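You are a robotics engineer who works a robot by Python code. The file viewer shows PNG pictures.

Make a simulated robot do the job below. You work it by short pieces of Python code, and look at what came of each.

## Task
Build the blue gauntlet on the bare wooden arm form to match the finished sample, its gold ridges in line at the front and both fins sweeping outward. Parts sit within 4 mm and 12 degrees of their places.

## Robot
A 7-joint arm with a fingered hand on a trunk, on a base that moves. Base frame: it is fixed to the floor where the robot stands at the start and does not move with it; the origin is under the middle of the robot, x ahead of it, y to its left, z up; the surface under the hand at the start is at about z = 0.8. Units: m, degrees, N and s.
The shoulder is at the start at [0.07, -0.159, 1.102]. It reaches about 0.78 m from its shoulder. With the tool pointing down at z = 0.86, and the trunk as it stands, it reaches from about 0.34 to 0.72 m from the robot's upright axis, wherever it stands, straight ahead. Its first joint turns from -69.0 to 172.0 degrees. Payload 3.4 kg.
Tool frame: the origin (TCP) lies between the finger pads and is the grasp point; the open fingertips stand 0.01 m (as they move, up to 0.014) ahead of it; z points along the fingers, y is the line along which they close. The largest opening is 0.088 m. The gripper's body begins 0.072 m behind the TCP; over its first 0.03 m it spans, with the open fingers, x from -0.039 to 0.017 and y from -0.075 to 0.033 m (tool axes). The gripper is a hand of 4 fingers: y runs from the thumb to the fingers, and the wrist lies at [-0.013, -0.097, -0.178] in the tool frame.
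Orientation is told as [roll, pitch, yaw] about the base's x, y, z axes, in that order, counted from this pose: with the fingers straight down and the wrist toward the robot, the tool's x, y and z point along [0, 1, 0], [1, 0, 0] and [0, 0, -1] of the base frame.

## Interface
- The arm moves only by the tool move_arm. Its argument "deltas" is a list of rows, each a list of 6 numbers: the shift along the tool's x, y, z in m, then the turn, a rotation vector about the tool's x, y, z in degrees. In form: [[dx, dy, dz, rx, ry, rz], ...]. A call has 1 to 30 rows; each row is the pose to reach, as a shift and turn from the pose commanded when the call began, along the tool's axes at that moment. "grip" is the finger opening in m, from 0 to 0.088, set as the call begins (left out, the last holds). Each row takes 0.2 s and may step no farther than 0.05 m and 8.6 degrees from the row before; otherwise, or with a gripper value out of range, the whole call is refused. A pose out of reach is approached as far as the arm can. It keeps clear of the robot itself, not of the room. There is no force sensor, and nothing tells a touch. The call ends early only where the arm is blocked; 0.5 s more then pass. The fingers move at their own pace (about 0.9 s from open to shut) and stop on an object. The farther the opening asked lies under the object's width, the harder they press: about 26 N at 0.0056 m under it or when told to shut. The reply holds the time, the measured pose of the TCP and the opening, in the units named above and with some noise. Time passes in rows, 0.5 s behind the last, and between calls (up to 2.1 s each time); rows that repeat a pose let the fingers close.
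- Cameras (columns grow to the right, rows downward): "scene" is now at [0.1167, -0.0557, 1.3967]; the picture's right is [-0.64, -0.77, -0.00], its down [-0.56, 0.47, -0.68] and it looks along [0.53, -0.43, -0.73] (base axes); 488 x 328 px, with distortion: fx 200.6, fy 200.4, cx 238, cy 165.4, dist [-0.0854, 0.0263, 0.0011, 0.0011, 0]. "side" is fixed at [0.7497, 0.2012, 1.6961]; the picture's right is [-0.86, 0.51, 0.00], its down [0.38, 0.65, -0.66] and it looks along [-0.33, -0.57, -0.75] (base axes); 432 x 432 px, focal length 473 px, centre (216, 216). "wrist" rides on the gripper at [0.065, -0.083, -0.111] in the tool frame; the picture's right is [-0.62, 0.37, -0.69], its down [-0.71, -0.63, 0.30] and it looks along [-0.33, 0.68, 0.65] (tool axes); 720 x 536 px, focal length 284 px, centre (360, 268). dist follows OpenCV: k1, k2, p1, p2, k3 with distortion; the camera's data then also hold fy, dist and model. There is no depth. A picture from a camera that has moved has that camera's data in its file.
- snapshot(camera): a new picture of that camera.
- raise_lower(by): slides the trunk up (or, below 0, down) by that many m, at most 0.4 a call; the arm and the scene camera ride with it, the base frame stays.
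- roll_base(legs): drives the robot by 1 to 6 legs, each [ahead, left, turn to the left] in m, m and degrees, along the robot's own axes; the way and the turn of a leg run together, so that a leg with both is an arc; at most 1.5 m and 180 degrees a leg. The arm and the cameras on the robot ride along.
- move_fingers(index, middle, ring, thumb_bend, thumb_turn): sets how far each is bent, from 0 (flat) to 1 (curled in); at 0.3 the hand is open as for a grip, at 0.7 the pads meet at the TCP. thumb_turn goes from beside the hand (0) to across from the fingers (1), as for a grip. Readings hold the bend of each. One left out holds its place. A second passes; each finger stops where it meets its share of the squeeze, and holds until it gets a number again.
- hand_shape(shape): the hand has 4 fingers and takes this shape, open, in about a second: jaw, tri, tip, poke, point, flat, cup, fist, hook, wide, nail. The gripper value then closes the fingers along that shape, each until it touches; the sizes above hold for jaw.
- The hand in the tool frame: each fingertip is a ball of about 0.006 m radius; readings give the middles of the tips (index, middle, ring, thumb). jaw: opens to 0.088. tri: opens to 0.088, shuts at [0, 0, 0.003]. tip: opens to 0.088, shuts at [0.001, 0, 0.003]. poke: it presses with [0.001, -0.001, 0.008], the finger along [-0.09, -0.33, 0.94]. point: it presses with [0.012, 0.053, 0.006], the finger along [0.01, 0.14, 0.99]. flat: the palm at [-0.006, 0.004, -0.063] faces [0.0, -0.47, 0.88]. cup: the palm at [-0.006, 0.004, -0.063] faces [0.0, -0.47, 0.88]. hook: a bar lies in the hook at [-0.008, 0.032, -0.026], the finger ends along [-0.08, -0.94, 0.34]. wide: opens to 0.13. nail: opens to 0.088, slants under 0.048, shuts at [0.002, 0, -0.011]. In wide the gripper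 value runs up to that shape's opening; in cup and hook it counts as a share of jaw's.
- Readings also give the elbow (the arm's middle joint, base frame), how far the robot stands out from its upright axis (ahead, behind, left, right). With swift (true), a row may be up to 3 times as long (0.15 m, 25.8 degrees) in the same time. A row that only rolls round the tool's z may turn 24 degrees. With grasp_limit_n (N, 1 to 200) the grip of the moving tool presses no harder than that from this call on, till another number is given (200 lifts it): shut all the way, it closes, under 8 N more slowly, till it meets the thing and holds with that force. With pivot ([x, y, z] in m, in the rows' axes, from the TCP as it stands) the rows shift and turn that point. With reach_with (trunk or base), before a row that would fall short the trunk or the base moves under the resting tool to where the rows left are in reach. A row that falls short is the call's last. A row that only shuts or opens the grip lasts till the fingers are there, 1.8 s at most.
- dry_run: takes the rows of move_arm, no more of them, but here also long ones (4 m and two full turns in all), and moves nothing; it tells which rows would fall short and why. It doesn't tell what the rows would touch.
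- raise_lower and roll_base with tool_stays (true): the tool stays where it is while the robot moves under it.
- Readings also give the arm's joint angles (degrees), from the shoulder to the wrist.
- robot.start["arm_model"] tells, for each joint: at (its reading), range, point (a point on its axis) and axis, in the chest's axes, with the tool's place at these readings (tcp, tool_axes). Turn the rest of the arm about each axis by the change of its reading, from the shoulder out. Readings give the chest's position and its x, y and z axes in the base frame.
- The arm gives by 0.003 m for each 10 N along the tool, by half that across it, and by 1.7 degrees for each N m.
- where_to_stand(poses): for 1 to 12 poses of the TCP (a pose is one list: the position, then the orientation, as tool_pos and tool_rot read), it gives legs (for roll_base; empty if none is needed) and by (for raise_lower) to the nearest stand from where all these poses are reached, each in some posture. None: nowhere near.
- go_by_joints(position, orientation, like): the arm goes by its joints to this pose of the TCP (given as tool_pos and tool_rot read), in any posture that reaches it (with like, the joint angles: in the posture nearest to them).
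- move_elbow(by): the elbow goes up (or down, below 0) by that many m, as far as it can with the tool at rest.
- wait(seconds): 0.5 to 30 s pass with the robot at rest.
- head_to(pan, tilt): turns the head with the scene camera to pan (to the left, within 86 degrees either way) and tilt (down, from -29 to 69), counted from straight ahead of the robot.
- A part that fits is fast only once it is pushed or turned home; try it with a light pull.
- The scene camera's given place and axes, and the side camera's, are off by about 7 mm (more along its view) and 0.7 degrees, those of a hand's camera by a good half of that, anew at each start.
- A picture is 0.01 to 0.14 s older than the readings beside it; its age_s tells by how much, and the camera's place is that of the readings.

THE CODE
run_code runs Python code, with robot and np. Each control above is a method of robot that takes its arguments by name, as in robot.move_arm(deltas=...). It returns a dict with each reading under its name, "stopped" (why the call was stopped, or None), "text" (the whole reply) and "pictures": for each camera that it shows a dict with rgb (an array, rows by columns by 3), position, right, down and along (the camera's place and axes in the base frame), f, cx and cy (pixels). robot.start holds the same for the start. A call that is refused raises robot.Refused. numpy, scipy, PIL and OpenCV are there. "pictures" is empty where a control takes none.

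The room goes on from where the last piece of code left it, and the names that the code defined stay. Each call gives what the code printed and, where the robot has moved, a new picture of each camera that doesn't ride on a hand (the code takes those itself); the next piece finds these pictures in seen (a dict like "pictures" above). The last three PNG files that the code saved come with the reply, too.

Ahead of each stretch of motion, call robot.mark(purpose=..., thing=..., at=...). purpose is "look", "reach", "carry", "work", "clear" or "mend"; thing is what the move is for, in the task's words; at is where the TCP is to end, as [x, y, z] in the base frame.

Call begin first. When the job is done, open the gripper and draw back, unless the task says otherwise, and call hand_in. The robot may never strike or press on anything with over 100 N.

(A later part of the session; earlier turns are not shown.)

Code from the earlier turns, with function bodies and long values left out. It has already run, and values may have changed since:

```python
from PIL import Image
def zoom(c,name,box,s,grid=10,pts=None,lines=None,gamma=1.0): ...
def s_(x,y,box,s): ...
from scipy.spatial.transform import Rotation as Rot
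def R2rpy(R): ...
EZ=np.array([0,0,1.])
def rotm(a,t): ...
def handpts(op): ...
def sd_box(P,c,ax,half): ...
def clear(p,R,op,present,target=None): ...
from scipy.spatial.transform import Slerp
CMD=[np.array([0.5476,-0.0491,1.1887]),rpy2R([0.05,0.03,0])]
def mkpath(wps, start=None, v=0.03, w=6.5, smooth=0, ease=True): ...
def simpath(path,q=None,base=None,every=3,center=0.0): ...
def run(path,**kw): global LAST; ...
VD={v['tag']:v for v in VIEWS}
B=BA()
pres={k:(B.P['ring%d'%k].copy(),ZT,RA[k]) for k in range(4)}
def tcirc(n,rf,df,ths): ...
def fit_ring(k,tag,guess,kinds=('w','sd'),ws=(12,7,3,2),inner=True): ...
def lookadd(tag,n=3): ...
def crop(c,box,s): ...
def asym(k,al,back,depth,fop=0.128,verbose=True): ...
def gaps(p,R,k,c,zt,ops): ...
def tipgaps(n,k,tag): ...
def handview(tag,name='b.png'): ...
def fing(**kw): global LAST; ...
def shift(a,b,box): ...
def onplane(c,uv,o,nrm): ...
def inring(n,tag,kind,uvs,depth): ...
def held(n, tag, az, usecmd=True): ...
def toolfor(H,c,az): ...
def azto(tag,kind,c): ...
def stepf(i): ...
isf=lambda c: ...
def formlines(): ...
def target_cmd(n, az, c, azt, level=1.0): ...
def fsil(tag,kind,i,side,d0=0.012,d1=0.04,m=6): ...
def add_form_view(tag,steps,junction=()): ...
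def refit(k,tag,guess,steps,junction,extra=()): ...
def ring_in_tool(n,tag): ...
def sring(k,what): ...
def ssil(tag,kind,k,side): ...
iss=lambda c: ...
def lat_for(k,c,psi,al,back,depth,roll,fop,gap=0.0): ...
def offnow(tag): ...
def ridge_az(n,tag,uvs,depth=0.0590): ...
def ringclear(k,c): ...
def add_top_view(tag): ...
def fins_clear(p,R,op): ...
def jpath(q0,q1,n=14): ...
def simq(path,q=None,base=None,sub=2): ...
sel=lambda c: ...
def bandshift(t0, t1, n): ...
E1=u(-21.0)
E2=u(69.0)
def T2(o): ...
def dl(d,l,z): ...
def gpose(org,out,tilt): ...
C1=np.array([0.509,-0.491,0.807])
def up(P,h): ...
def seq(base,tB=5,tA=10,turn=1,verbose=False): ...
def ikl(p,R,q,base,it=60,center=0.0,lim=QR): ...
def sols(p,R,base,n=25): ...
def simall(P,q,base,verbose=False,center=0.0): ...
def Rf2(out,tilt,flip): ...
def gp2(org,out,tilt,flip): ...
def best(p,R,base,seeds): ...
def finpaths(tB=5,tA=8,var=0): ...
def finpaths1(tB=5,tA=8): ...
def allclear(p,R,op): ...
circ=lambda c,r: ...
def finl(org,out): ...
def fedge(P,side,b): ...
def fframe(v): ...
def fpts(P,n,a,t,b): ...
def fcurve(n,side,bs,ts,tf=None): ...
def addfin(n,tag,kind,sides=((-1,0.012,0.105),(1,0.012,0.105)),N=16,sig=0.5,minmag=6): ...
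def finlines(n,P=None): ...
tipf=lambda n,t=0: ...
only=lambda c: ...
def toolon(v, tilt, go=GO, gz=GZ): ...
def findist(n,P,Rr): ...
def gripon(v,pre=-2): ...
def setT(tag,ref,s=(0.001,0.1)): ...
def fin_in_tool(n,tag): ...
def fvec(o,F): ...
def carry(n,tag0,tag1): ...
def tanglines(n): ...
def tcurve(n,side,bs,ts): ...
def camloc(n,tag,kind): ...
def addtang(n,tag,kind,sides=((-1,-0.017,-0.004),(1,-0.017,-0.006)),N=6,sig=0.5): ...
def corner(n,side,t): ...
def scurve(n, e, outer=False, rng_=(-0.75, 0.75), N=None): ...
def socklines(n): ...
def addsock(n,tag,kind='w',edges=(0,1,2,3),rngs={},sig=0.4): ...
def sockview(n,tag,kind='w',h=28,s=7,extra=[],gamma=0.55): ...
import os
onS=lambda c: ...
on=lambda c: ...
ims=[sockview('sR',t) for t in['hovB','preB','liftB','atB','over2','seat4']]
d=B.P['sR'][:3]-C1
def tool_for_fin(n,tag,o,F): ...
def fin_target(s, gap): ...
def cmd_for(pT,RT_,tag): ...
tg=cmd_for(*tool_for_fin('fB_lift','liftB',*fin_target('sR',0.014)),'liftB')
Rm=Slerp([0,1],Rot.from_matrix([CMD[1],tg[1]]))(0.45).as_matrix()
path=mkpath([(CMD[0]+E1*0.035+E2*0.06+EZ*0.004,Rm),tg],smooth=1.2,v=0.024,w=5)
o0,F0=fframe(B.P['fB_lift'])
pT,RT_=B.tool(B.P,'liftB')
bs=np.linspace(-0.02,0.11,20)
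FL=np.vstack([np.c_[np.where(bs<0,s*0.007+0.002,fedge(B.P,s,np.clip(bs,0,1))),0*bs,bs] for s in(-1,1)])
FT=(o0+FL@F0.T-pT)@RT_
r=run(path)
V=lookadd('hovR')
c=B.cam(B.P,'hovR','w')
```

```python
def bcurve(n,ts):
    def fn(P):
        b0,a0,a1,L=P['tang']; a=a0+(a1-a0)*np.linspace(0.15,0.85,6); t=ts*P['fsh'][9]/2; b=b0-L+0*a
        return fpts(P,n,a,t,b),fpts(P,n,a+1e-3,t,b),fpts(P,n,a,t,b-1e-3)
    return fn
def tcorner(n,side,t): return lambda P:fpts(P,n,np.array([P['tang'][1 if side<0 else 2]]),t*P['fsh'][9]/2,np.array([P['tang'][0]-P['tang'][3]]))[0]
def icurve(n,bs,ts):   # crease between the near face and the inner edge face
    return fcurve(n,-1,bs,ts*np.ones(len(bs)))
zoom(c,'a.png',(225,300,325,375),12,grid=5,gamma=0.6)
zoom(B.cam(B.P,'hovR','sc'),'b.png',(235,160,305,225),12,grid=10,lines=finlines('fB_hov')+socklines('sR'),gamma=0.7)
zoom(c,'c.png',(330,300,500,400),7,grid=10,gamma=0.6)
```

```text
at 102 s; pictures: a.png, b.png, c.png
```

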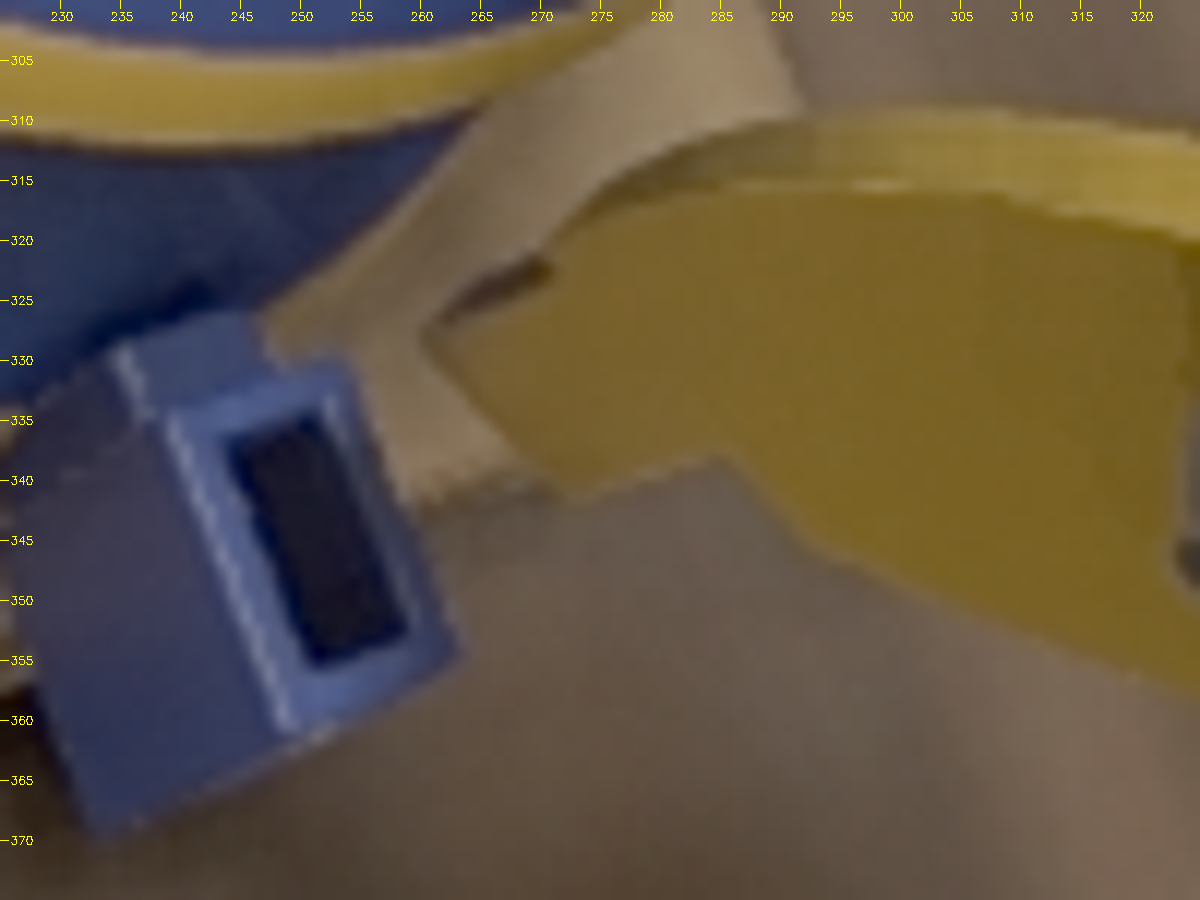

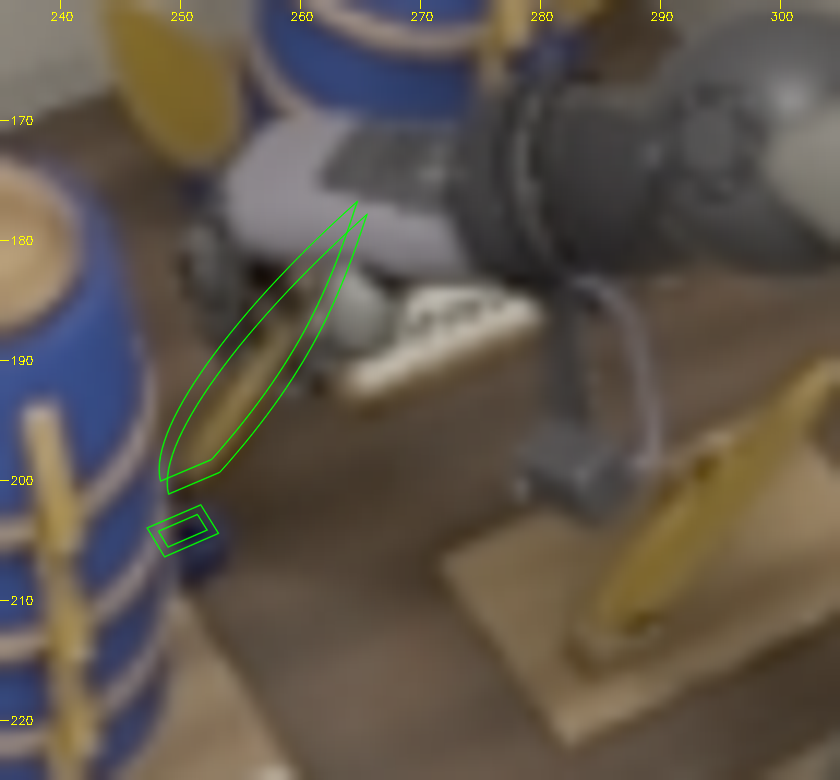

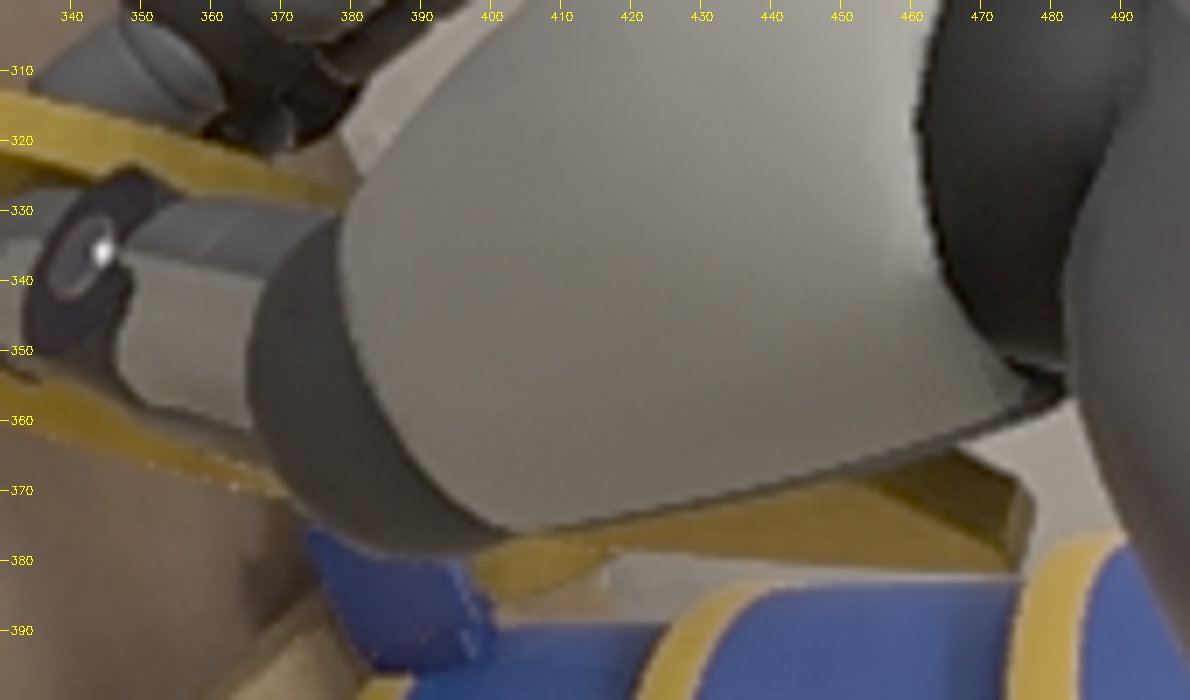

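```python
n='fB_hov'; tag='hovR'; bx=(225,300)
p,R=B.tool(B.P,tag); o,F=fframe(carry('fB','atB',tag)); D=rotm(R[:,2],np.radians(8)); v=fvec(p+D@(o-p)-R[:,1]*0.003,D@F); B.add(n,v,[0.004]*3+[10,8,8],force=True)
sN=np.sign(camloc(n,tag,'w')[1])
B.curves=[c for c in B.curves if c['name']!=n and not(c['tag']==tag and c['name']=='sR')]; B.pts=[c for c in B.pts if c['name']!=n]
B.point(tag,'w',tcorner(n,-1,sN),s_(418,342,bx,12),0.7,n); B.point(tag,'w',tcorner(n,1,sN),s_(568,505,bx,12),0.7,n); B.point(tag,'w',corner(n,1,sN),s_(806,548,bx,12),0.7,n)
B.point(tag,'w',tipf(n),s_(1025,525,(330,300),7),1.5,n)
on=lambda c:c['name']==n
print(B.solve([n],on)); print(B.P[n])
addfin(n,tag,'w',((-1,0.012,0.050),(-1,0.066,0.074),(1,0.006,0.045),(1,0.085,0.105)),N=12); addtang(n,tag,'w',((1,-0.015,-0.001),))
B.curve(tag,'w',bcurve(n,sN),'lum',1,0.5,3,name=n); B.curve(tag,'w',icurve(n,np.linspace(0.033,0.048,6),sN),'lum',1,0.6,3,name=n)
B.point(tag,'w',lambda P:P['sR'][:3],s_(318,542,bx,12),1.0,'tmp'); B.solve(['T'+tag],lambda c:c['name']=='tmp'); B.pts=B.pts[:-1]; B.solve([n],lambda c:on(c) and 'uv' in c)
addsock('sR',tag)
on=lambda c:c['tag']==tag and c['name'] in(n,'sR')
for w in(3,2,1.5):
    B.search(w,on); print(B.solve([n,'T'+tag],on,cov=True))
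onall=lambda c:c['name'] in('sR','fA','fB','fS','fB_lift',n)
print(B.solve(['sR','fA','fB','fS','fB_lift',n,'tang','fsh','ThovB','TpreB','TatB','TliftB','ThovR'],onall,cov=True))
for k in[n,'sR','T'+tag,'tang','fsh']: print(k,B.P[k],B.sd[k])
B.resid(B.P,on,detail=True); fin_in_tool(n,tag); fin_in_tool('fB_lift','liftB')
c=B.cam(B.P,tag,'w'); zoom(c,'a.png',(220,290,490,400),5,grid=10,lines=finlines(n)+tanglines(n)+socklines('sR'),gamma=0.65)
```

```text
(np.float64(2.0150576729211216), 14)
[  0.4872  -0.5619   0.8419 -85.9756  10.7796   3.7651]
(np.float64(17.081761177659), 105)
(np.float64(15.261851986137213), 105)
(np.float64(11.364592641314955), 105)
(np.float64(102.31127105745551), 926)
fB_hov [  0.4849  -0.5625   0.8425 -85.9777  11.9855   3.0777] [0.0011 0.0006 0.0013 0.5104 0.9934 1.208 ]
sR [   0.482    -0.5638    0.8103 -110.9009   -0.027     0.0255] [0.0002 0.0002 0.0004 0.5207 0.3638 0.3169]
ThovR [ 0.002  -0.0003  0.0002 -0.0116 -0.2013 -0.2   ] [0.0007 0.0003 0.0011 0.1189 0.1191 0.1194]
tang [ 0.0032 -0.005   0.0092  0.0205] [0.0007 0.0005 0.0005 0.0009]
fsh [-0.0062  0.0059  0.0004 -0.002   0.0129  0.0431 -0.0049 -0.0003  0.0543  0.0055] [0.0004 0.0005 0.0007 0.0006 0.0008 0.0004 0.0007 0.0006 0.0004 0.0001]
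hovR w fB_hov n 8/12 med -0.01 mad 0.05
hovR w fB_hov n 12/12 med -0.00 mad 0.05
hovR w fB_hov n 12/12 med -0.03 mad 0.04
hovR w fB_hov n 12/12 med -0.03 mad 0.18
hovR w fB_hov n 6/6 med 0.21 mad 0.21
hovR w fB_hov n 5/6 med -0.10 mad 0.13
hovR w fB_hov n 6/6 med 0.14 mad 0.42
hovR w sR n 4/4 med 0.04 mad 0.09
hovR w sR n 8/8 med -0.04 mad 0.09
hovR w sR n 4/4 med 0.04 mad 0.07
hovR w sR n 8/8 med -0.06 mad 0.12
hovR w fB_hov [-1.3 -1.1]
hovR w fB_hov [-0.3  0.1]
hovR w fB_hov [-0.3 -0.4]
hovR w fB_hov [0.3 2.1]
TCP in fin (out,thick,up) mm [13.   3.  58.1] hand rot about fin axes [-2.74  1.6   6.83]
TCP in fin (out,thick,up) mm [16.2  0.7 58.4] hand rot about fin axes [ 7.92  6.06 31.48]
at 102 s; pictures: a.png
```

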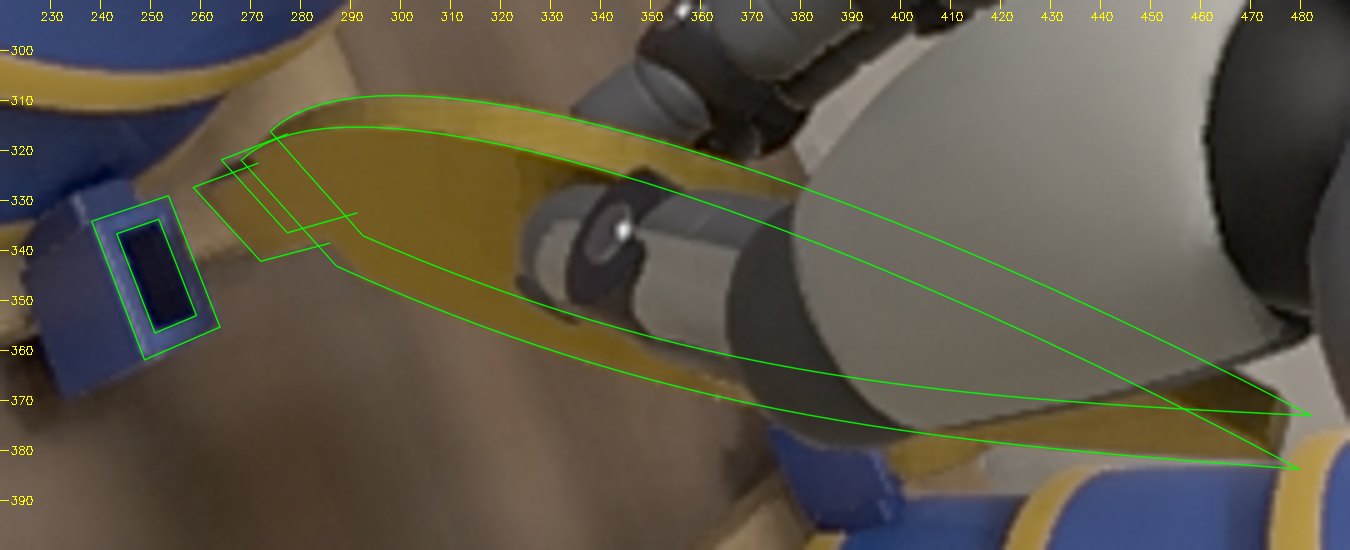

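```python
def cmd_for(pT,RT_,tag):
    p,R=B.tool(B.P,tag); pc,Rc=VD[tag]['cmd']; return pT-(p-pc),(Rc@R.T)@RT_
def finpath(n,tag,oT,FT_,v=0.015,w=5):
    o,F=fframe(B.P[n]); e=np.array([0.002,0,-0.017])
    P=mkpath([(oT+FT_@e,FT_)],start=(o+F@e,F),v=v,w=w)
    return [cmd_for(*tool_for_fin(n,tag,p-F_@e,F_),tag) for p,F_ in P]
path=finpath('fB_hov','hovR',*fin_target('sR',0.006)); print(len(path),simq(path),[clear(p,R,0.006,pres) for p,R in path[-1:]])
r=run(path); print(r['bend'],r['fingertips'])
V=lookadd('lowR'); V['sckey']='sc2'; setT('lowR','hovR',(0.0012,0.1))
B.add('fB_low',carry('fB_hov','hovR','lowR'),[0.003]*3+[5,5,5],force=True)
c=B.cam(B.P,'lowR','w'); zoom(c,'a.png',(220,290,490,400),5,grid=10,lines=finlines('fB_low')+tanglines('fB_low')+socklines('sR'),gamma=0.65)
zoom(c,'b.png',(225,300,325,375),12,grid=5,gamma=0.6)
```

```text
7 (array([  89.7145,   98.172 ,   64.1847,  113.6728, -121.842 ,  -35.8979,   38.3634]), 30, np.float64(0.0), 17) [{'ring1': 38, 'ring2': 24, 'ring3': 21, 'ring4': 25, 'form': 33}]
stopped None t 103.9 pos [0.4779, -0.5747, 0.8911] err mm [-0.6  0.2 -0.5] deg [ 0.17 -0.05  0.03] open 0.0 
 q [91.5, 98.4, 62.8, 114.0, -121.8, -36.3, 38.0] elbow [0.1233, -0.5868, 1.1956] chest [0.1267, -0.1483, 1.2081]
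[0.7, 0.7, 0.72, 0.72, 1.0] [[0.0056, 0.0052, 0.0041], [-0.0081, 0.003, 0.0038], [-0.0224, -0.0012, -0.001], [0.0043, -0.001, 0.0018]]
at 104 s; pictures: scene, side, a.png, b.png
```

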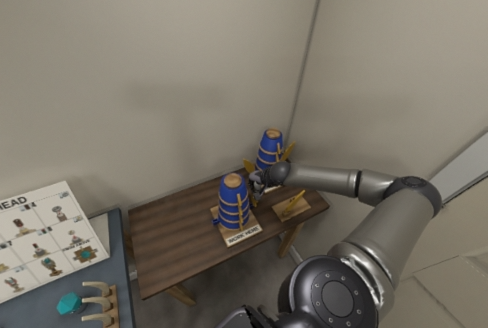

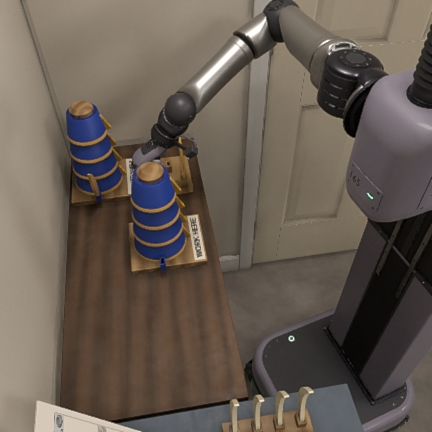

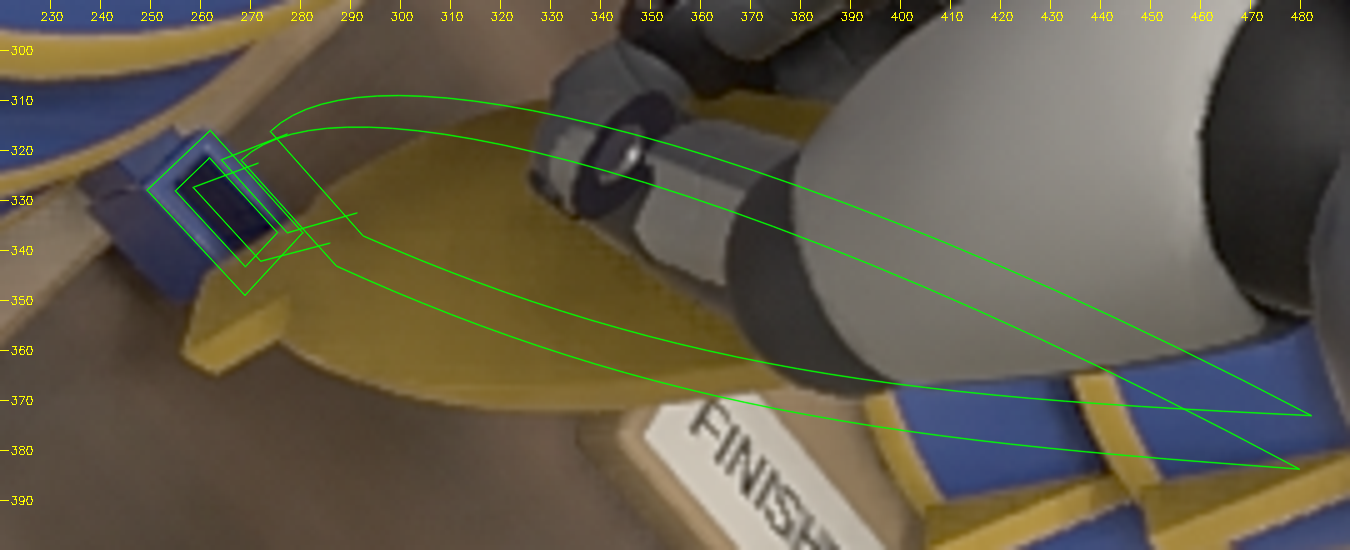

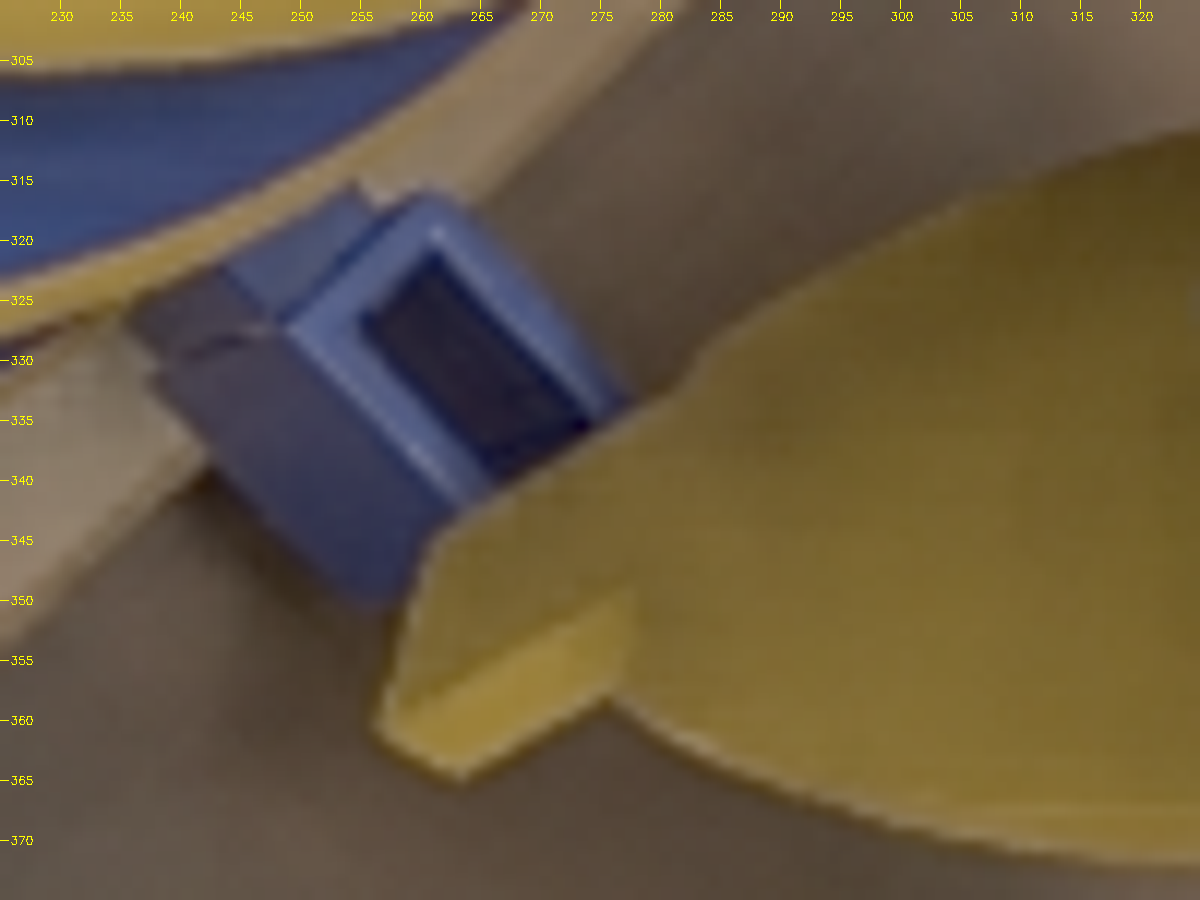

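```python
n='fB_low'; tag='lowR'; bx=(225,300)
B.curves=[c for c in B.curves if c['name']!=n and not(c['tag']==tag and c['name']=='sR')]; B.pts=[c for c in B.pts if c['name']!=n]
addsock('sR',tag,edges=(1,2,3),rngs={1:(-0.75,0.3),3:(-0.75,0.3)})
on=lambda c:c['tag']==tag and c['name']=='sR'
for w in(2.5,1.5): B.search(w,on); print(B.solve(['T'+tag],on))
p,R=B.tool(B.P,tag); o,F=fframe(carry('fB','atB',tag)); D=rotm(R[:,2],np.radians(72)); v=fvec(p+D@(o-p),D@F); B.add(n,v,[0.006]*3+[15,12,12],force=True)
print(camloc(n,tag,'w')); sN=np.sign(camloc(n,tag,'w')[1])
B.point(tag,'w',tcorner(n,-1,sN),s_(432,540,bx,12),0.7,n); B.point(tag,'w',tcorner(n,1,sN),s_(376,725,bx,12),0.7,n); B.point(tag,'w',tcorner(n,1,-sN),s_(462,783,bx,12),0.7,n); B.point(tag,'w',corner(n,-1,sN),s_(700,358,bx,12),1.5,n)
on=lambda c:c['name']==n
print(B.solve([n],on),B.P[n])
addfin(n,tag,'w',((-1,0.008,0.040),(1,0.012,0.05)),N=12); addtang(n,tag,'w',((1,-0.015,-0.003),(-1,-0.015,-0.001)))
for w in(6,3,2): B.search(w,on); print(B.solve([n],on,cov=True))
print(B.P[n],B.sd[n]); B.resid(B.P,on,detail=True); fin_in_tool(n,tag)
def tips_in_fin(n,tag):
    p,R=B.tool(B.P,tag); o,F=fframe(B.P[n]); T=(np.array(VD[tag]['r']['fingertips'])@R.T+p-o)@F
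    for k,t in zip('imrt',T): print(' ',k,np.round(t*1000,1),'edges',round(1000*fedge(B.P,-1,t[2]),1),round(1000*fedge(B.P,1,t[2]),1))
for a in[('fB_lift','liftB'),('fB_hov','hovR'),(n,tag)]: print(a); tips_in_fin(*a)
c=B.cam(B.P,tag,'w'); zoom(c,'a.png',(230,270,450,390),6,grid=10,lines=finlines(n)+tanglines(n)+socklines('sR'),gamma=0.6)
zoom(B.cam(B.P,tag,'sc'),'b.png',(230,160,290,220),14,grid=10,lines=finlines(n)+socklines('sR'),gamma=0.65)
zoom(c,'c.png',(305,270,405,360),11,grid=10,gamma=0.5)
```

```text
(np.float64(3.0638764180223523), 26)
(np.float64(2.376557439147128), 26)
[ 0.0827 -0.0859  0.1691]
(np.float64(5.798240048725039), 14) [   0.4764   -0.5715    0.8264 -185.612    -7.9273  -29.242 ]
(np.float64(7.193663538677137), 32)
(np.float64(8.120521319733811), 44)
(np.float64(8.239788084426035), 45)
[   0.4753   -0.5712    0.8268 -183.1537   -6.539   -21.7473] [0.0008 0.0011 0.0033 1.4572 0.8586 0.3919]
lowR w fB_low n 8/12 med -0.02 mad 0.11
lowR w fB_low n 12/12 med -0.00 mad 0.08
lowR w fB_low n 5/6 med 0.12 mad 0.12
lowR w fB_low n 6/6 med 0.16 mad 0.16
lowR w fB_low [ 1.3 -1.3]
lowR w fB_low [0.3 0.8]
lowR w fB_low [-0.3 -0.3]
lowR w fB_low [-0.9  0.1]
TCP in fin (out,thick,up) mm [19.4 -3.  61.8] hand rot about fin axes [16.92 13.3  78.47]
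('fB_lift', 'liftB')
  i [11.1  6.6 55.1] edges 5.2 42.6
  m [24.1  6.9 54.7] edges 5.0 42.4
  r [35.5 12.6 57.3] edges 6.4 43.3
  t [16.2 -5.6 55.1] edges 5.2 42.6
('fB_hov', 'hovR')
  i [10.8  5.3 56.1] edges 5.7 42.9
  m [18.8  6.3 55.8] edges 5.6 42.8
  r [35.5  5.6 57.8] edges 6.6 43.5
  t [15.  -7.  55.9] edges 5.6 42.9
('fB_low', 'lowR')
  i [12.1 -7.3 59.7] edges 7.7 44.0
  m [16.8  5.7 59.3] edges 7.5 43.9
  r [25.  18.7 62.5] edges 9.4 44.9
  t [18.9 -7.3 59.7] edges 7.7 44.1
at 104 s; pictures: a.png, b.png, c.png
```

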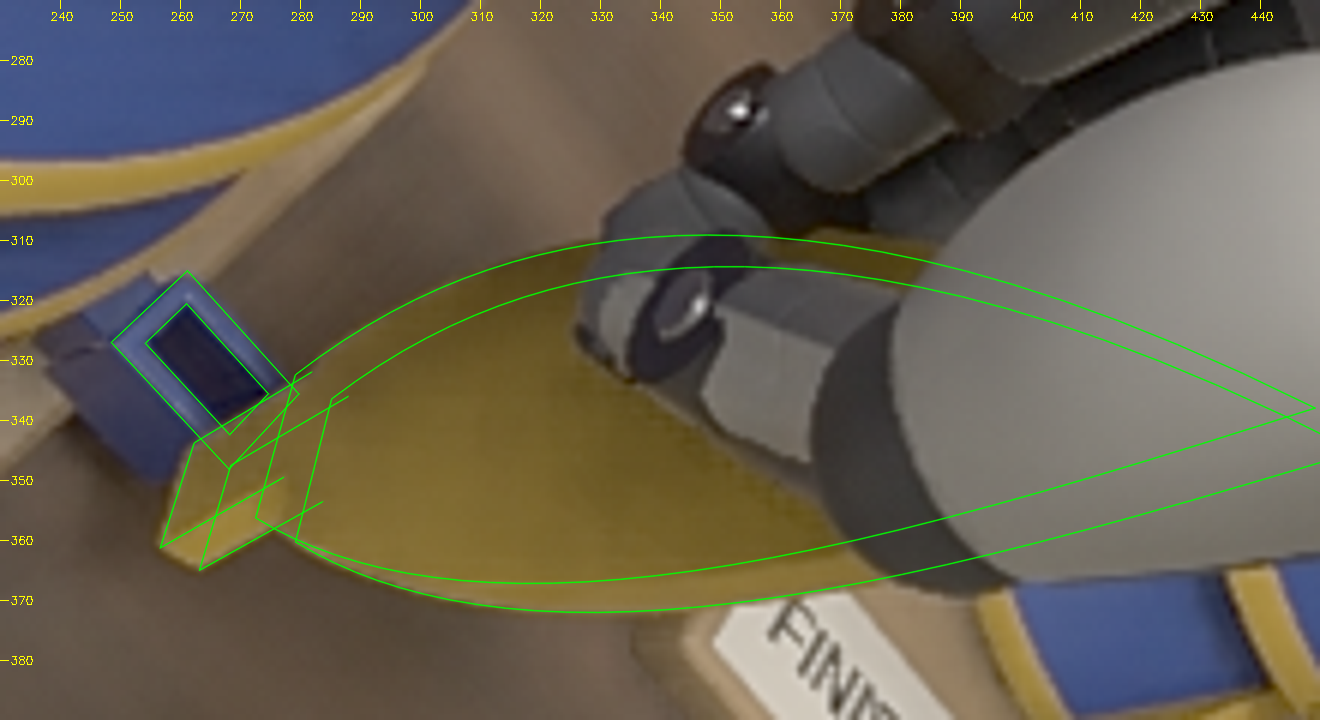

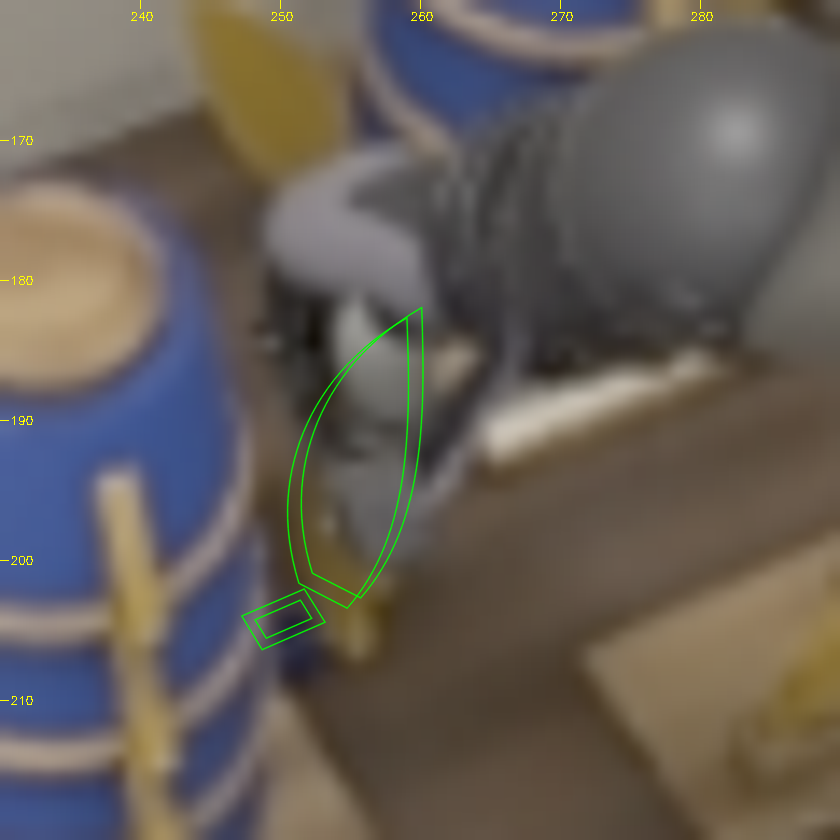

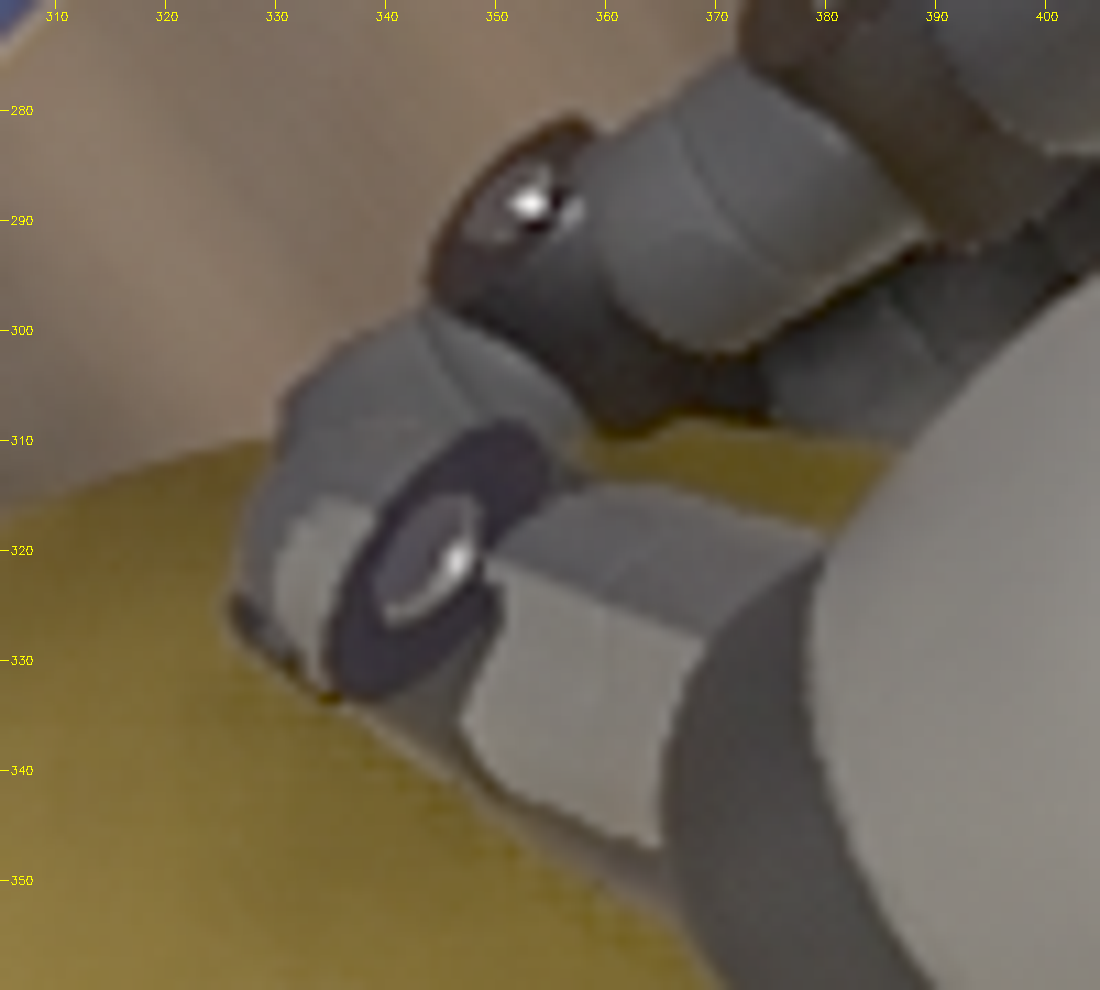

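```python
n='fB_low'; tag='lowR'
c=B.cam(B.P,tag,'w'); o,F=fframe(B.P[n]); d=c['position']-(o+F@[0.01,0,0.01]); B.P[n][:3]+=0.002*d/np.linalg.norm(d); tips_in_fin(n,tag)
def finpts_local():
    bs=np.linspace(0.003,0.111,20); b0,a0,a1,L=B.P['tang']; bt=np.linspace(b0-L,b0,6)
    return np.vstack([np.c_[fedge(B.P,s,bs),0*bs+t,bs] for s in(-1,1) for t in(-.003,.003)]+[np.c_[0*bt+a,0*bt+t,bt] for a in(a0,a1) for t in(-.003,.003)])
o,F=fframe(B.P[n]); X=o+finpts_local()@F.T; so,SF=fframe(B.P['sR']); print('tang-socket mm',1000*sd_box(X,so-EZ*0.011,SF.T,np.array([0.0103,0.0062,0.011])).min(),'lowest',X[:,2].min())
for gap in(0.010,-0.019):
    tg=tool_for_fin(n,tag,*fin_target('sR',gap)); print(gap,np.round(tg[0],4),np.round(R2rpy(tg[1]),1),'z',tg[1][:,2],'y',tg[1][:,1])
    for op in(0.003,0.02,0.035,0.06): print('   ',op,allclear(*tg,op),'finA',findist('fA',handpts(op)[0]@tg[1].T+tg[0],handpts(op)[1])[0])
oT,FT_=fin_target('sR',0.010); e=np.array([0.002,0,-0.017])
P=mkpath([(o+F@e+EZ*0.009,F),(oT+FT_@e,FT_)],start=(o+F@e,F),v=0.008,w=6.5,smooth=0.8)
path=[cmd_for(*tool_for_fin(n,tag,p-F_@e,F_),tag) for p,F_ in P]; print(len(path)); simpath(path,every=1)
print([min(clear(p,R,0.003,pres).values()) for p,R in path])
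```

```text
i [11.  -6.4 58.3] edges 6.9 43.6
  m [15.7  6.7 58. ] edges 6.7 43.5
  r [23.8 19.6 61.2] edges 8.6 44.5
  t [17.7 -6.4 58.4] edges 7.0 43.6
tang-socket mm 0.0897445964065241 lowest 0.8104091040826149
0.01 [ 0.4743 -0.5781  0.8981] [ -0.5 -19.8  58.5] z [ 0.1853  0.2846 -0.9406] y [0.4913 0.8021 0.3395]
    0.003 {'ring2': 26, 'ring3': 22, 'ring4': 25, 'form': 34, 'smp': 67, 'wall': 127, 'back': 188, 'fins': 63} finA 65.7
    0.02 {'ring2': 20, 'ring3': 16, 'ring4': 21, 'form': 27, 'smp': 67, 'wall': 127, 'back': 188, 'fins': 63} finA 65.7
    0.035 {'ring2': 14, 'ring3': 10, 'ring4': 17, 'form': 21, 'smp': 67, 'wall': 127, 'back': 188, 'fins': 63} finA 65.7
    0.06 {'ring2': 4, 'ring3': 0, 'ring4': 11, 'form': 14, 'smp': 67, 'wall': 127, 'back': 188, 'fins': 63} finA 65.7
-0.019 [ 0.4743 -0.5781  0.8691] [ -0.5 -19.8  58.5] z [ 0.1853  0.2846 -0.9406] y [0.4913 0.8021 0.3395]
    0.003 {'ring1': 28, 'ring2': 21, 'ring3': 18, 'ring4': 33, 'form': 30, 'smp': 64, 'wall': 127, 'back': 188, 'fins': 41} finA 42.8
    0.02 {'ring1': 22, 'ring2': 15, 'ring3': 14, 'ring4': 31, 'form': 25, 'smp': 64, 'wall': 127, 'back': 188, 'fins': 41} finA 42.8
    0.035 {'ring1': 19, 'ring2': 9, 'ring3': 9, 'ring4': 30, 'form': 20, 'smp': 64, 'wall': 127, 'back': 188, 'fins': 41} finA 42.8
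    0.06 {'ring1': 21, 'ring2': -1, 'ring3': -1, 'ring4': 26, 'form': 9, 'smp': 64, 'wall': 127, 'back': 188, 'fins': 41} finA 42.8
14
0 [ 0.479 -0.575  0.896] [  92.   99.   63.  114. -121.  -37.   37.] err 0.000 marg 29 elbow [ 0.12 -0.59  1.2 ] wrist [ 0.39 -0.57  1.08]
1 [ 0.478 -0.574  0.9  ] [  92.  100.   64.  114. -118.  -35.   32.] err 0.000 marg 30 elbow [ 0.12 -0.59  1.2 ] wrist [ 0.39 -0.58  1.08]
2 [ 0.478 -0.574  0.901] [  91.  101.   64.  113. -110.  -31.   20.] err 0.000 marg 31 elbow [ 0.11 -0.59  1.2 ] wrist [ 0.38 -0.59  1.08]
3 [ 0.477 -0.573  0.901] [ 90. 101.  65. 111. -98. -28.   4.] err 0.000 marg 33 elbow [ 0.11 -0.59  1.2 ] wrist [ 0.38 -0.6   1.08]
4 [ 0.476 -0.573  0.901] [ 91. 101.  64. 108. -84. -26. -15.] err 0.000 marg 35 elbow [ 0.11 -0.59  1.2 ] wrist [ 0.37 -0.61  1.07]
5 [ 0.476 -0.573  0.901] [ 93. 101.  61. 106. -69. -27. -34.] err 0.000 marg 38 elbow [ 0.11 -0.59  1.19] wrist [ 0.37 -0.62  1.07]
6 [ 0.475 -0.573  0.901] [ 97. 101.  57. 102. -57. -30. -51.] err 0.000 marg 41 elbow [ 0.11 -0.59  1.19] wrist [ 0.37 -0.63  1.06]
7 [ 0.474 -0.573  0.901] [100. 100.  54.  99. -47. -34. -65.] err 0.000 marg 45 elbow [ 0.11 -0.59  1.19] wrist [ 0.37 -0.65  1.06]
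8 [ 0.474 -0.573  0.9  ] [103.  99.  50.  95. -39. -39. -77.] err 0.000 marg 48 elbow [ 0.12 -0.59  1.19] wrist [ 0.37 -0.66  1.05]
9 [ 0.473 -0.574  0.9  ] [105.  97.  47.  91. -32. -44. -87.] err 0.000 marg 50 elbow [ 0.13 -0.59  1.19] wrist [ 0.38 -0.67  1.05]
10 [ 0.473 -0.575  0.9  ] [106.  94.  44.  86. -25. -50. -97.] err 0.000 marg 53 elbow [ 0.15 -0.59  1.19] wrist [ 0.38 -0.68  1.04]
11 [ 0.473 -0.576  0.899] [ 106.   90.   41.   82.  -18.  -55. -106.] err 0.000 marg 57 elbow [ 0.16 -0.59  1.19] wrist [ 0.39 -0.7   1.04]
12 [ 0.473 -0.577  0.899] [ 104.   86.   39.   77.  -13.  -61. -114.] err 0.000 marg 53 elbow [ 0.18 -0.59  1.2 ] wrist [ 0.4  -0.71  1.04]
13 [ 0.473 -0.577  0.898] [ 103.   83.   39.   74.  -10.  -64. -118.] err 0.000 marg 50 elbow [ 0.19 -0.59  1.2 ] wrist [ 0.4  -0.71  1.03]
[21, 21, 20, 19, 19, 18, 17, 18, 18, 19, 20, 21, 21, 21]
at 104 s; pictures: none, as the robot has not moved
```

```python
robot.mark(purpose="mend",thing="gold fin that twisted in the fingers, back in line with the right socket",at=[float(a) for a in path[-1][0]])
r=run(path); print(r['bend'],r['fingertips'])
V=lookadd('hovR2'); V['sckey']='sc2'; setT('hovR2','lowR',(0.0015,0.12))
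B.add('fB_h2',carry('fB_low','lowR','hovR2'),[0.003]*3+[5,5,5],force=True)
c=B.cam(B.P,'hovR2','w'); zoom(c,'a.png',(220,280,440,400),6,grid=10,lines=finlines('fB_h2')+tanglines('fB_h2')+socklines('sR'),gamma=0.65)
zoom(c,'b.png',(225,315,325,390),12,grid=5,gamma=0.6)
```

```text
stopped None t 108.0 pos [0.4741, -0.5769, 0.8983] err mm [ 1.3  0.3 -0.1] deg [-0.03 -0.05  0.03] open 0.0 
 q [104.3, 84.0, 38.5, 74.9, -11.1, -63.9, -117.3] elbow [0.1899, -0.5912, 1.2012] chest [0.128, -0.1477, 1.2086]
[0.7, 0.71, 0.73, 0.75, 1.0] [[0.0056, 0.0059, 0.0036], [-0.0115, 0.0021, 0.003], [-0.0215, -0.0003, -0.0018], [0.0032, 0.0012, -0.0001]]
at 108 s; pictures: scene, side, a.png, b.png
```

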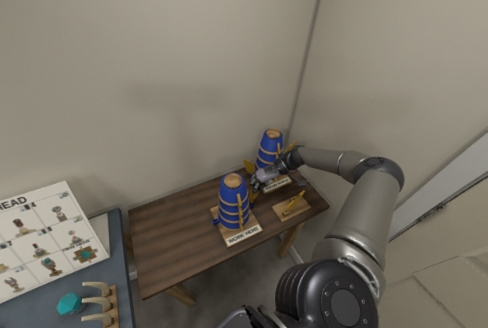

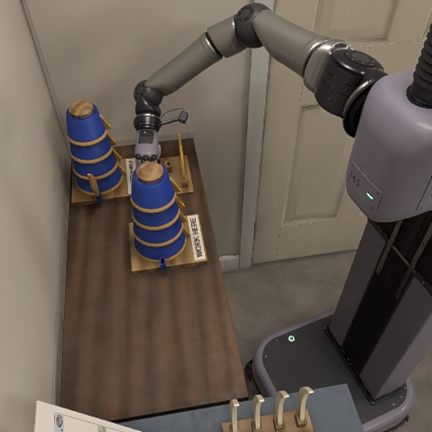

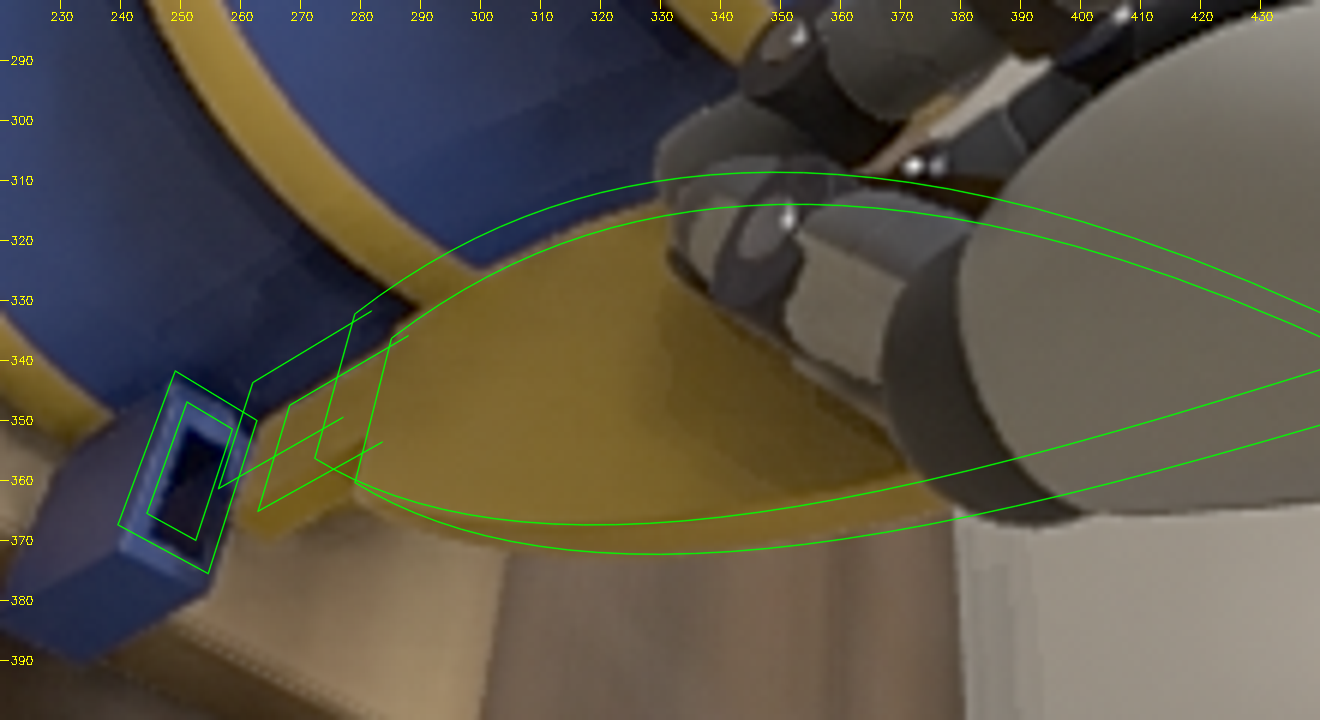

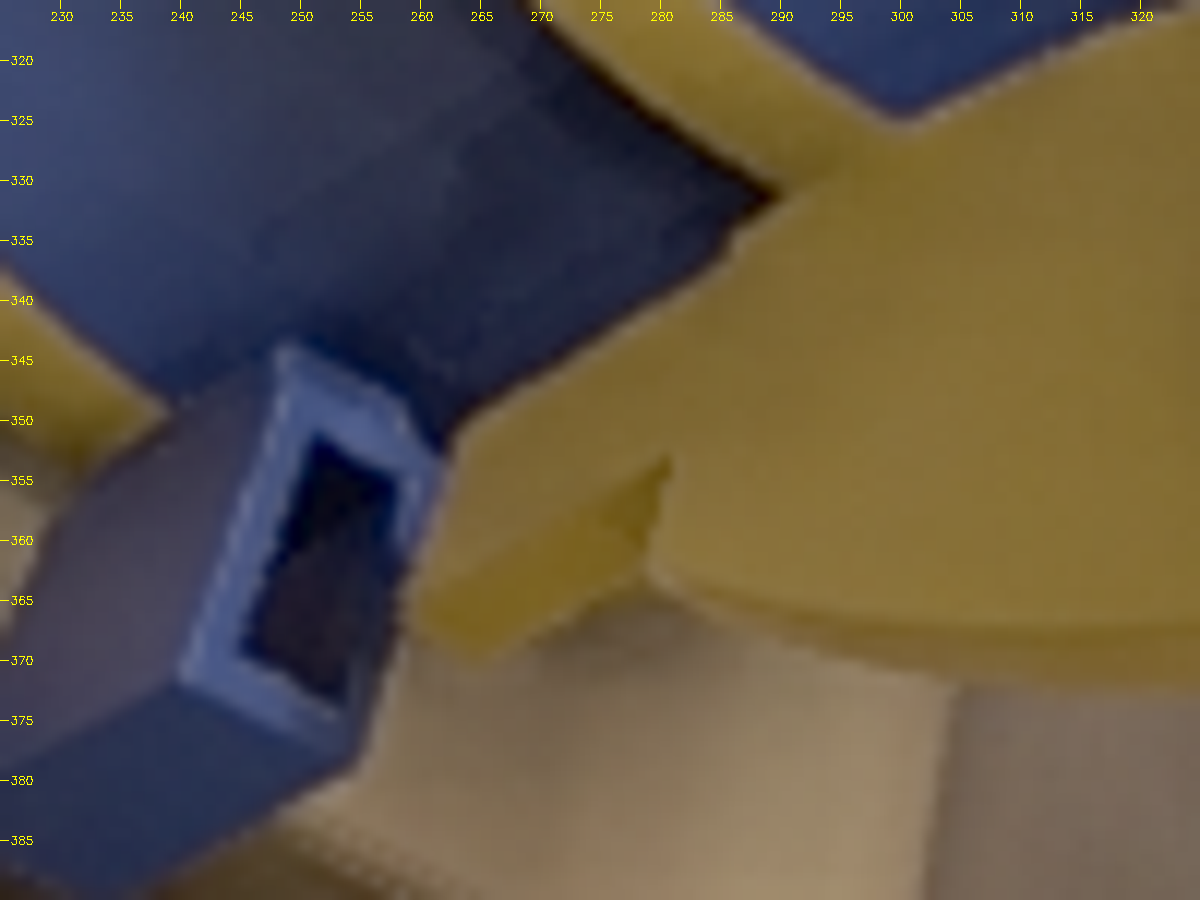

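```python
n='fB_h2'; tag='hovR2'; bx=(225,315)
B.curves=[c for c in B.curves if c['name']!=n and not(c['tag']==tag and c['name']=='sR')]; B.pts=[c for c in B.pts if c['name']!=n]
B.point(tag,'w',lambda P:fpts(P,'sR',np.array([0.0]),np.array([0.0]),np.array([0.0]))[0],s_(322,572,bx,12),0.7,'tmp'); B.solve(['T'+tag],lambda c:c['name']=='tmp'); B.pts=B.pts[:-1]
addsock('sR',tag,edges=(0,2,3))
on=lambda c:c['tag']==tag and c['name']=='sR'
for w in(2,1.5): B.search(w,on); print(B.solve(['T'+tag],on))
print(B.P['T'+tag]); B.resid(B.P,on,detail=True)
B.add(n,carry('fB_low','lowR',tag),[0.003]*3+[8,8,8],force=True); sN=np.sign(camloc(n,tag,'w')[1]); print(sN)
junc=lambda n,t:(lambda P:fpts(P,n,P['tang'][2:3],t*P['fsh'][9]/2,P['tang'][:1])[0])
B.point(tag,'w',tcorner(n,-1,sN),s_(457,422,bx,12),0.6,n); B.point(tag,'w',tcorner(n,1,sN),s_(403,617,bx,12),0.8,n); B.point(tag,'w',tcorner(n,1,-sN),s_(482,668,bx,12),0.8,n); B.point(tag,'w',corner(n,-1,sN),s_(735,233,bx,12),1.0,n); B.point(tag,'w',junc(n,sN),s_(672,452,bx,12),0.8,n)
on=lambda c:c['name']==n
print(B.solve([n],on),B.P[n])
addfin(n,tag,'w',((-1,0.018,0.040),(1,0.010,0.05)),N=12); addtang(n,tag,'w',((1,-0.014,-0.003),(-1,-0.015,-0.001)))
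B.curve(tag,'w',fcurve(n,1,np.linspace(0.018,0.04,8),sN*np.ones(8)),'lum',-1,0.5,1.5,name=n)
for w in(3,2,1.5): B.search(w,on); print(B.solve([n],on,cov=True))
print(B.P[n],B.sd[n]); B.resid(B.P,on,detail=True); fin_in_tool(n,tag); tips_in_fin(n,tag)
def tang_off(n,s):
    o,F=fframe(B.P[n]); so,SF=fframe(B.P[s]); b0,a0,a1,L=B.P['tang']; e=SF.T@(o+F@[(a0+a1)/2,0,b0-L]-so)
    print('tang end rel. hole (out,thick,up) mm',np.round(e*1000,2),'rot',np.round(np.degrees(Rot.from_matrix(SF.T@F).as_rotvec()),1)); return e
tang_off(n,'sR'); c=B.cam(B.P,tag,'w'); so,SF=fframe(B.P['sR']); d=SF.T@(c['position']-so); print('view dir',d/d[2])
zoom(c,'a.png',(230,295,400,385),8,grid=10,lines=finlines(n)+tanglines(n)+socklines('sR'),gamma=0.6)
zoom(B.cam(B.P,tag,'sc'),'b.png',(230,160,290,220),14,grid=10,lines=finlines(n)+tanglines(n)+socklines('sR'),gamma=0.65)
```

```text
(np.float64(2.3708623458741713), 22)
(np.float64(2.333107492833567), 22)
[ 0.0009  0.0009  0.001   0.0131 -0.1896 -0.199 ]
hovR2 w sR n 4/4 med 0.11 mad 0.11
hovR2 w sR n 4/4 med 0.17 mad 0.17
hovR2 w sR n 8/8 med 0.01 mad 0.06
-1.0
(np.float64(1.9824364635266776), 16) [   0.4853   -0.5631    0.8387 -113.5358   -1.848    -6.4434]
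(np.float64(5.338375056387008), 41)
(np.float64(6.035311242172602), 55)
(np.float64(5.130171434604807), 55)
[   0.4844   -0.5642    0.84   -114.5443   -0.3603   -3.2055] [0.0011 0.0007 0.0013 0.8863 0.5549 0.5325]
hovR2 w fB_h2 n 12/12 med -0.01 mad 0.03
hovR2 w fB_h2 n 8/12 med -0.07 mad 0.07
hovR2 w fB_h2 n 5/6 med 0.12 mad 0.16
hovR2 w fB_h2 n 6/6 med 0.12 mad 0.12
hovR2 w fB_h2 n 8/8 med 0.01 mad 0.03
hovR2 w fB_h2 [ 1.6 -0.6]
hovR2 w fB_h2 [0.1 0.3]
hovR2 w fB_h2 [-0.   0.3]
hovR2 w fB_h2 [-0.3  0.4]
hovR2 w fB_h2 [-0.5  1. ]
TCP in fin (out,thick,up) mm [18.4 -4.3 58.3] hand rot about fin axes [19.19 16.04 81.77]
  i [11.  -9.  57.2] edges 6.3 43.3
  m [16.8  7.6 56.4] edges 5.9 43.0
  r [22.1 16.9 60. ] edges 7.9 44.2
  t [17.  -7.3 58.8] edges 7.2 43.8
tang end rel. hole (out,thick,up) mm [ 2.63  2.03 12.45] rot [-0.4 -3.2 -3.6]
view dir [ 0.6927 -0.536   1.    ]
at 108 s; pictures: a.png, b.png
```

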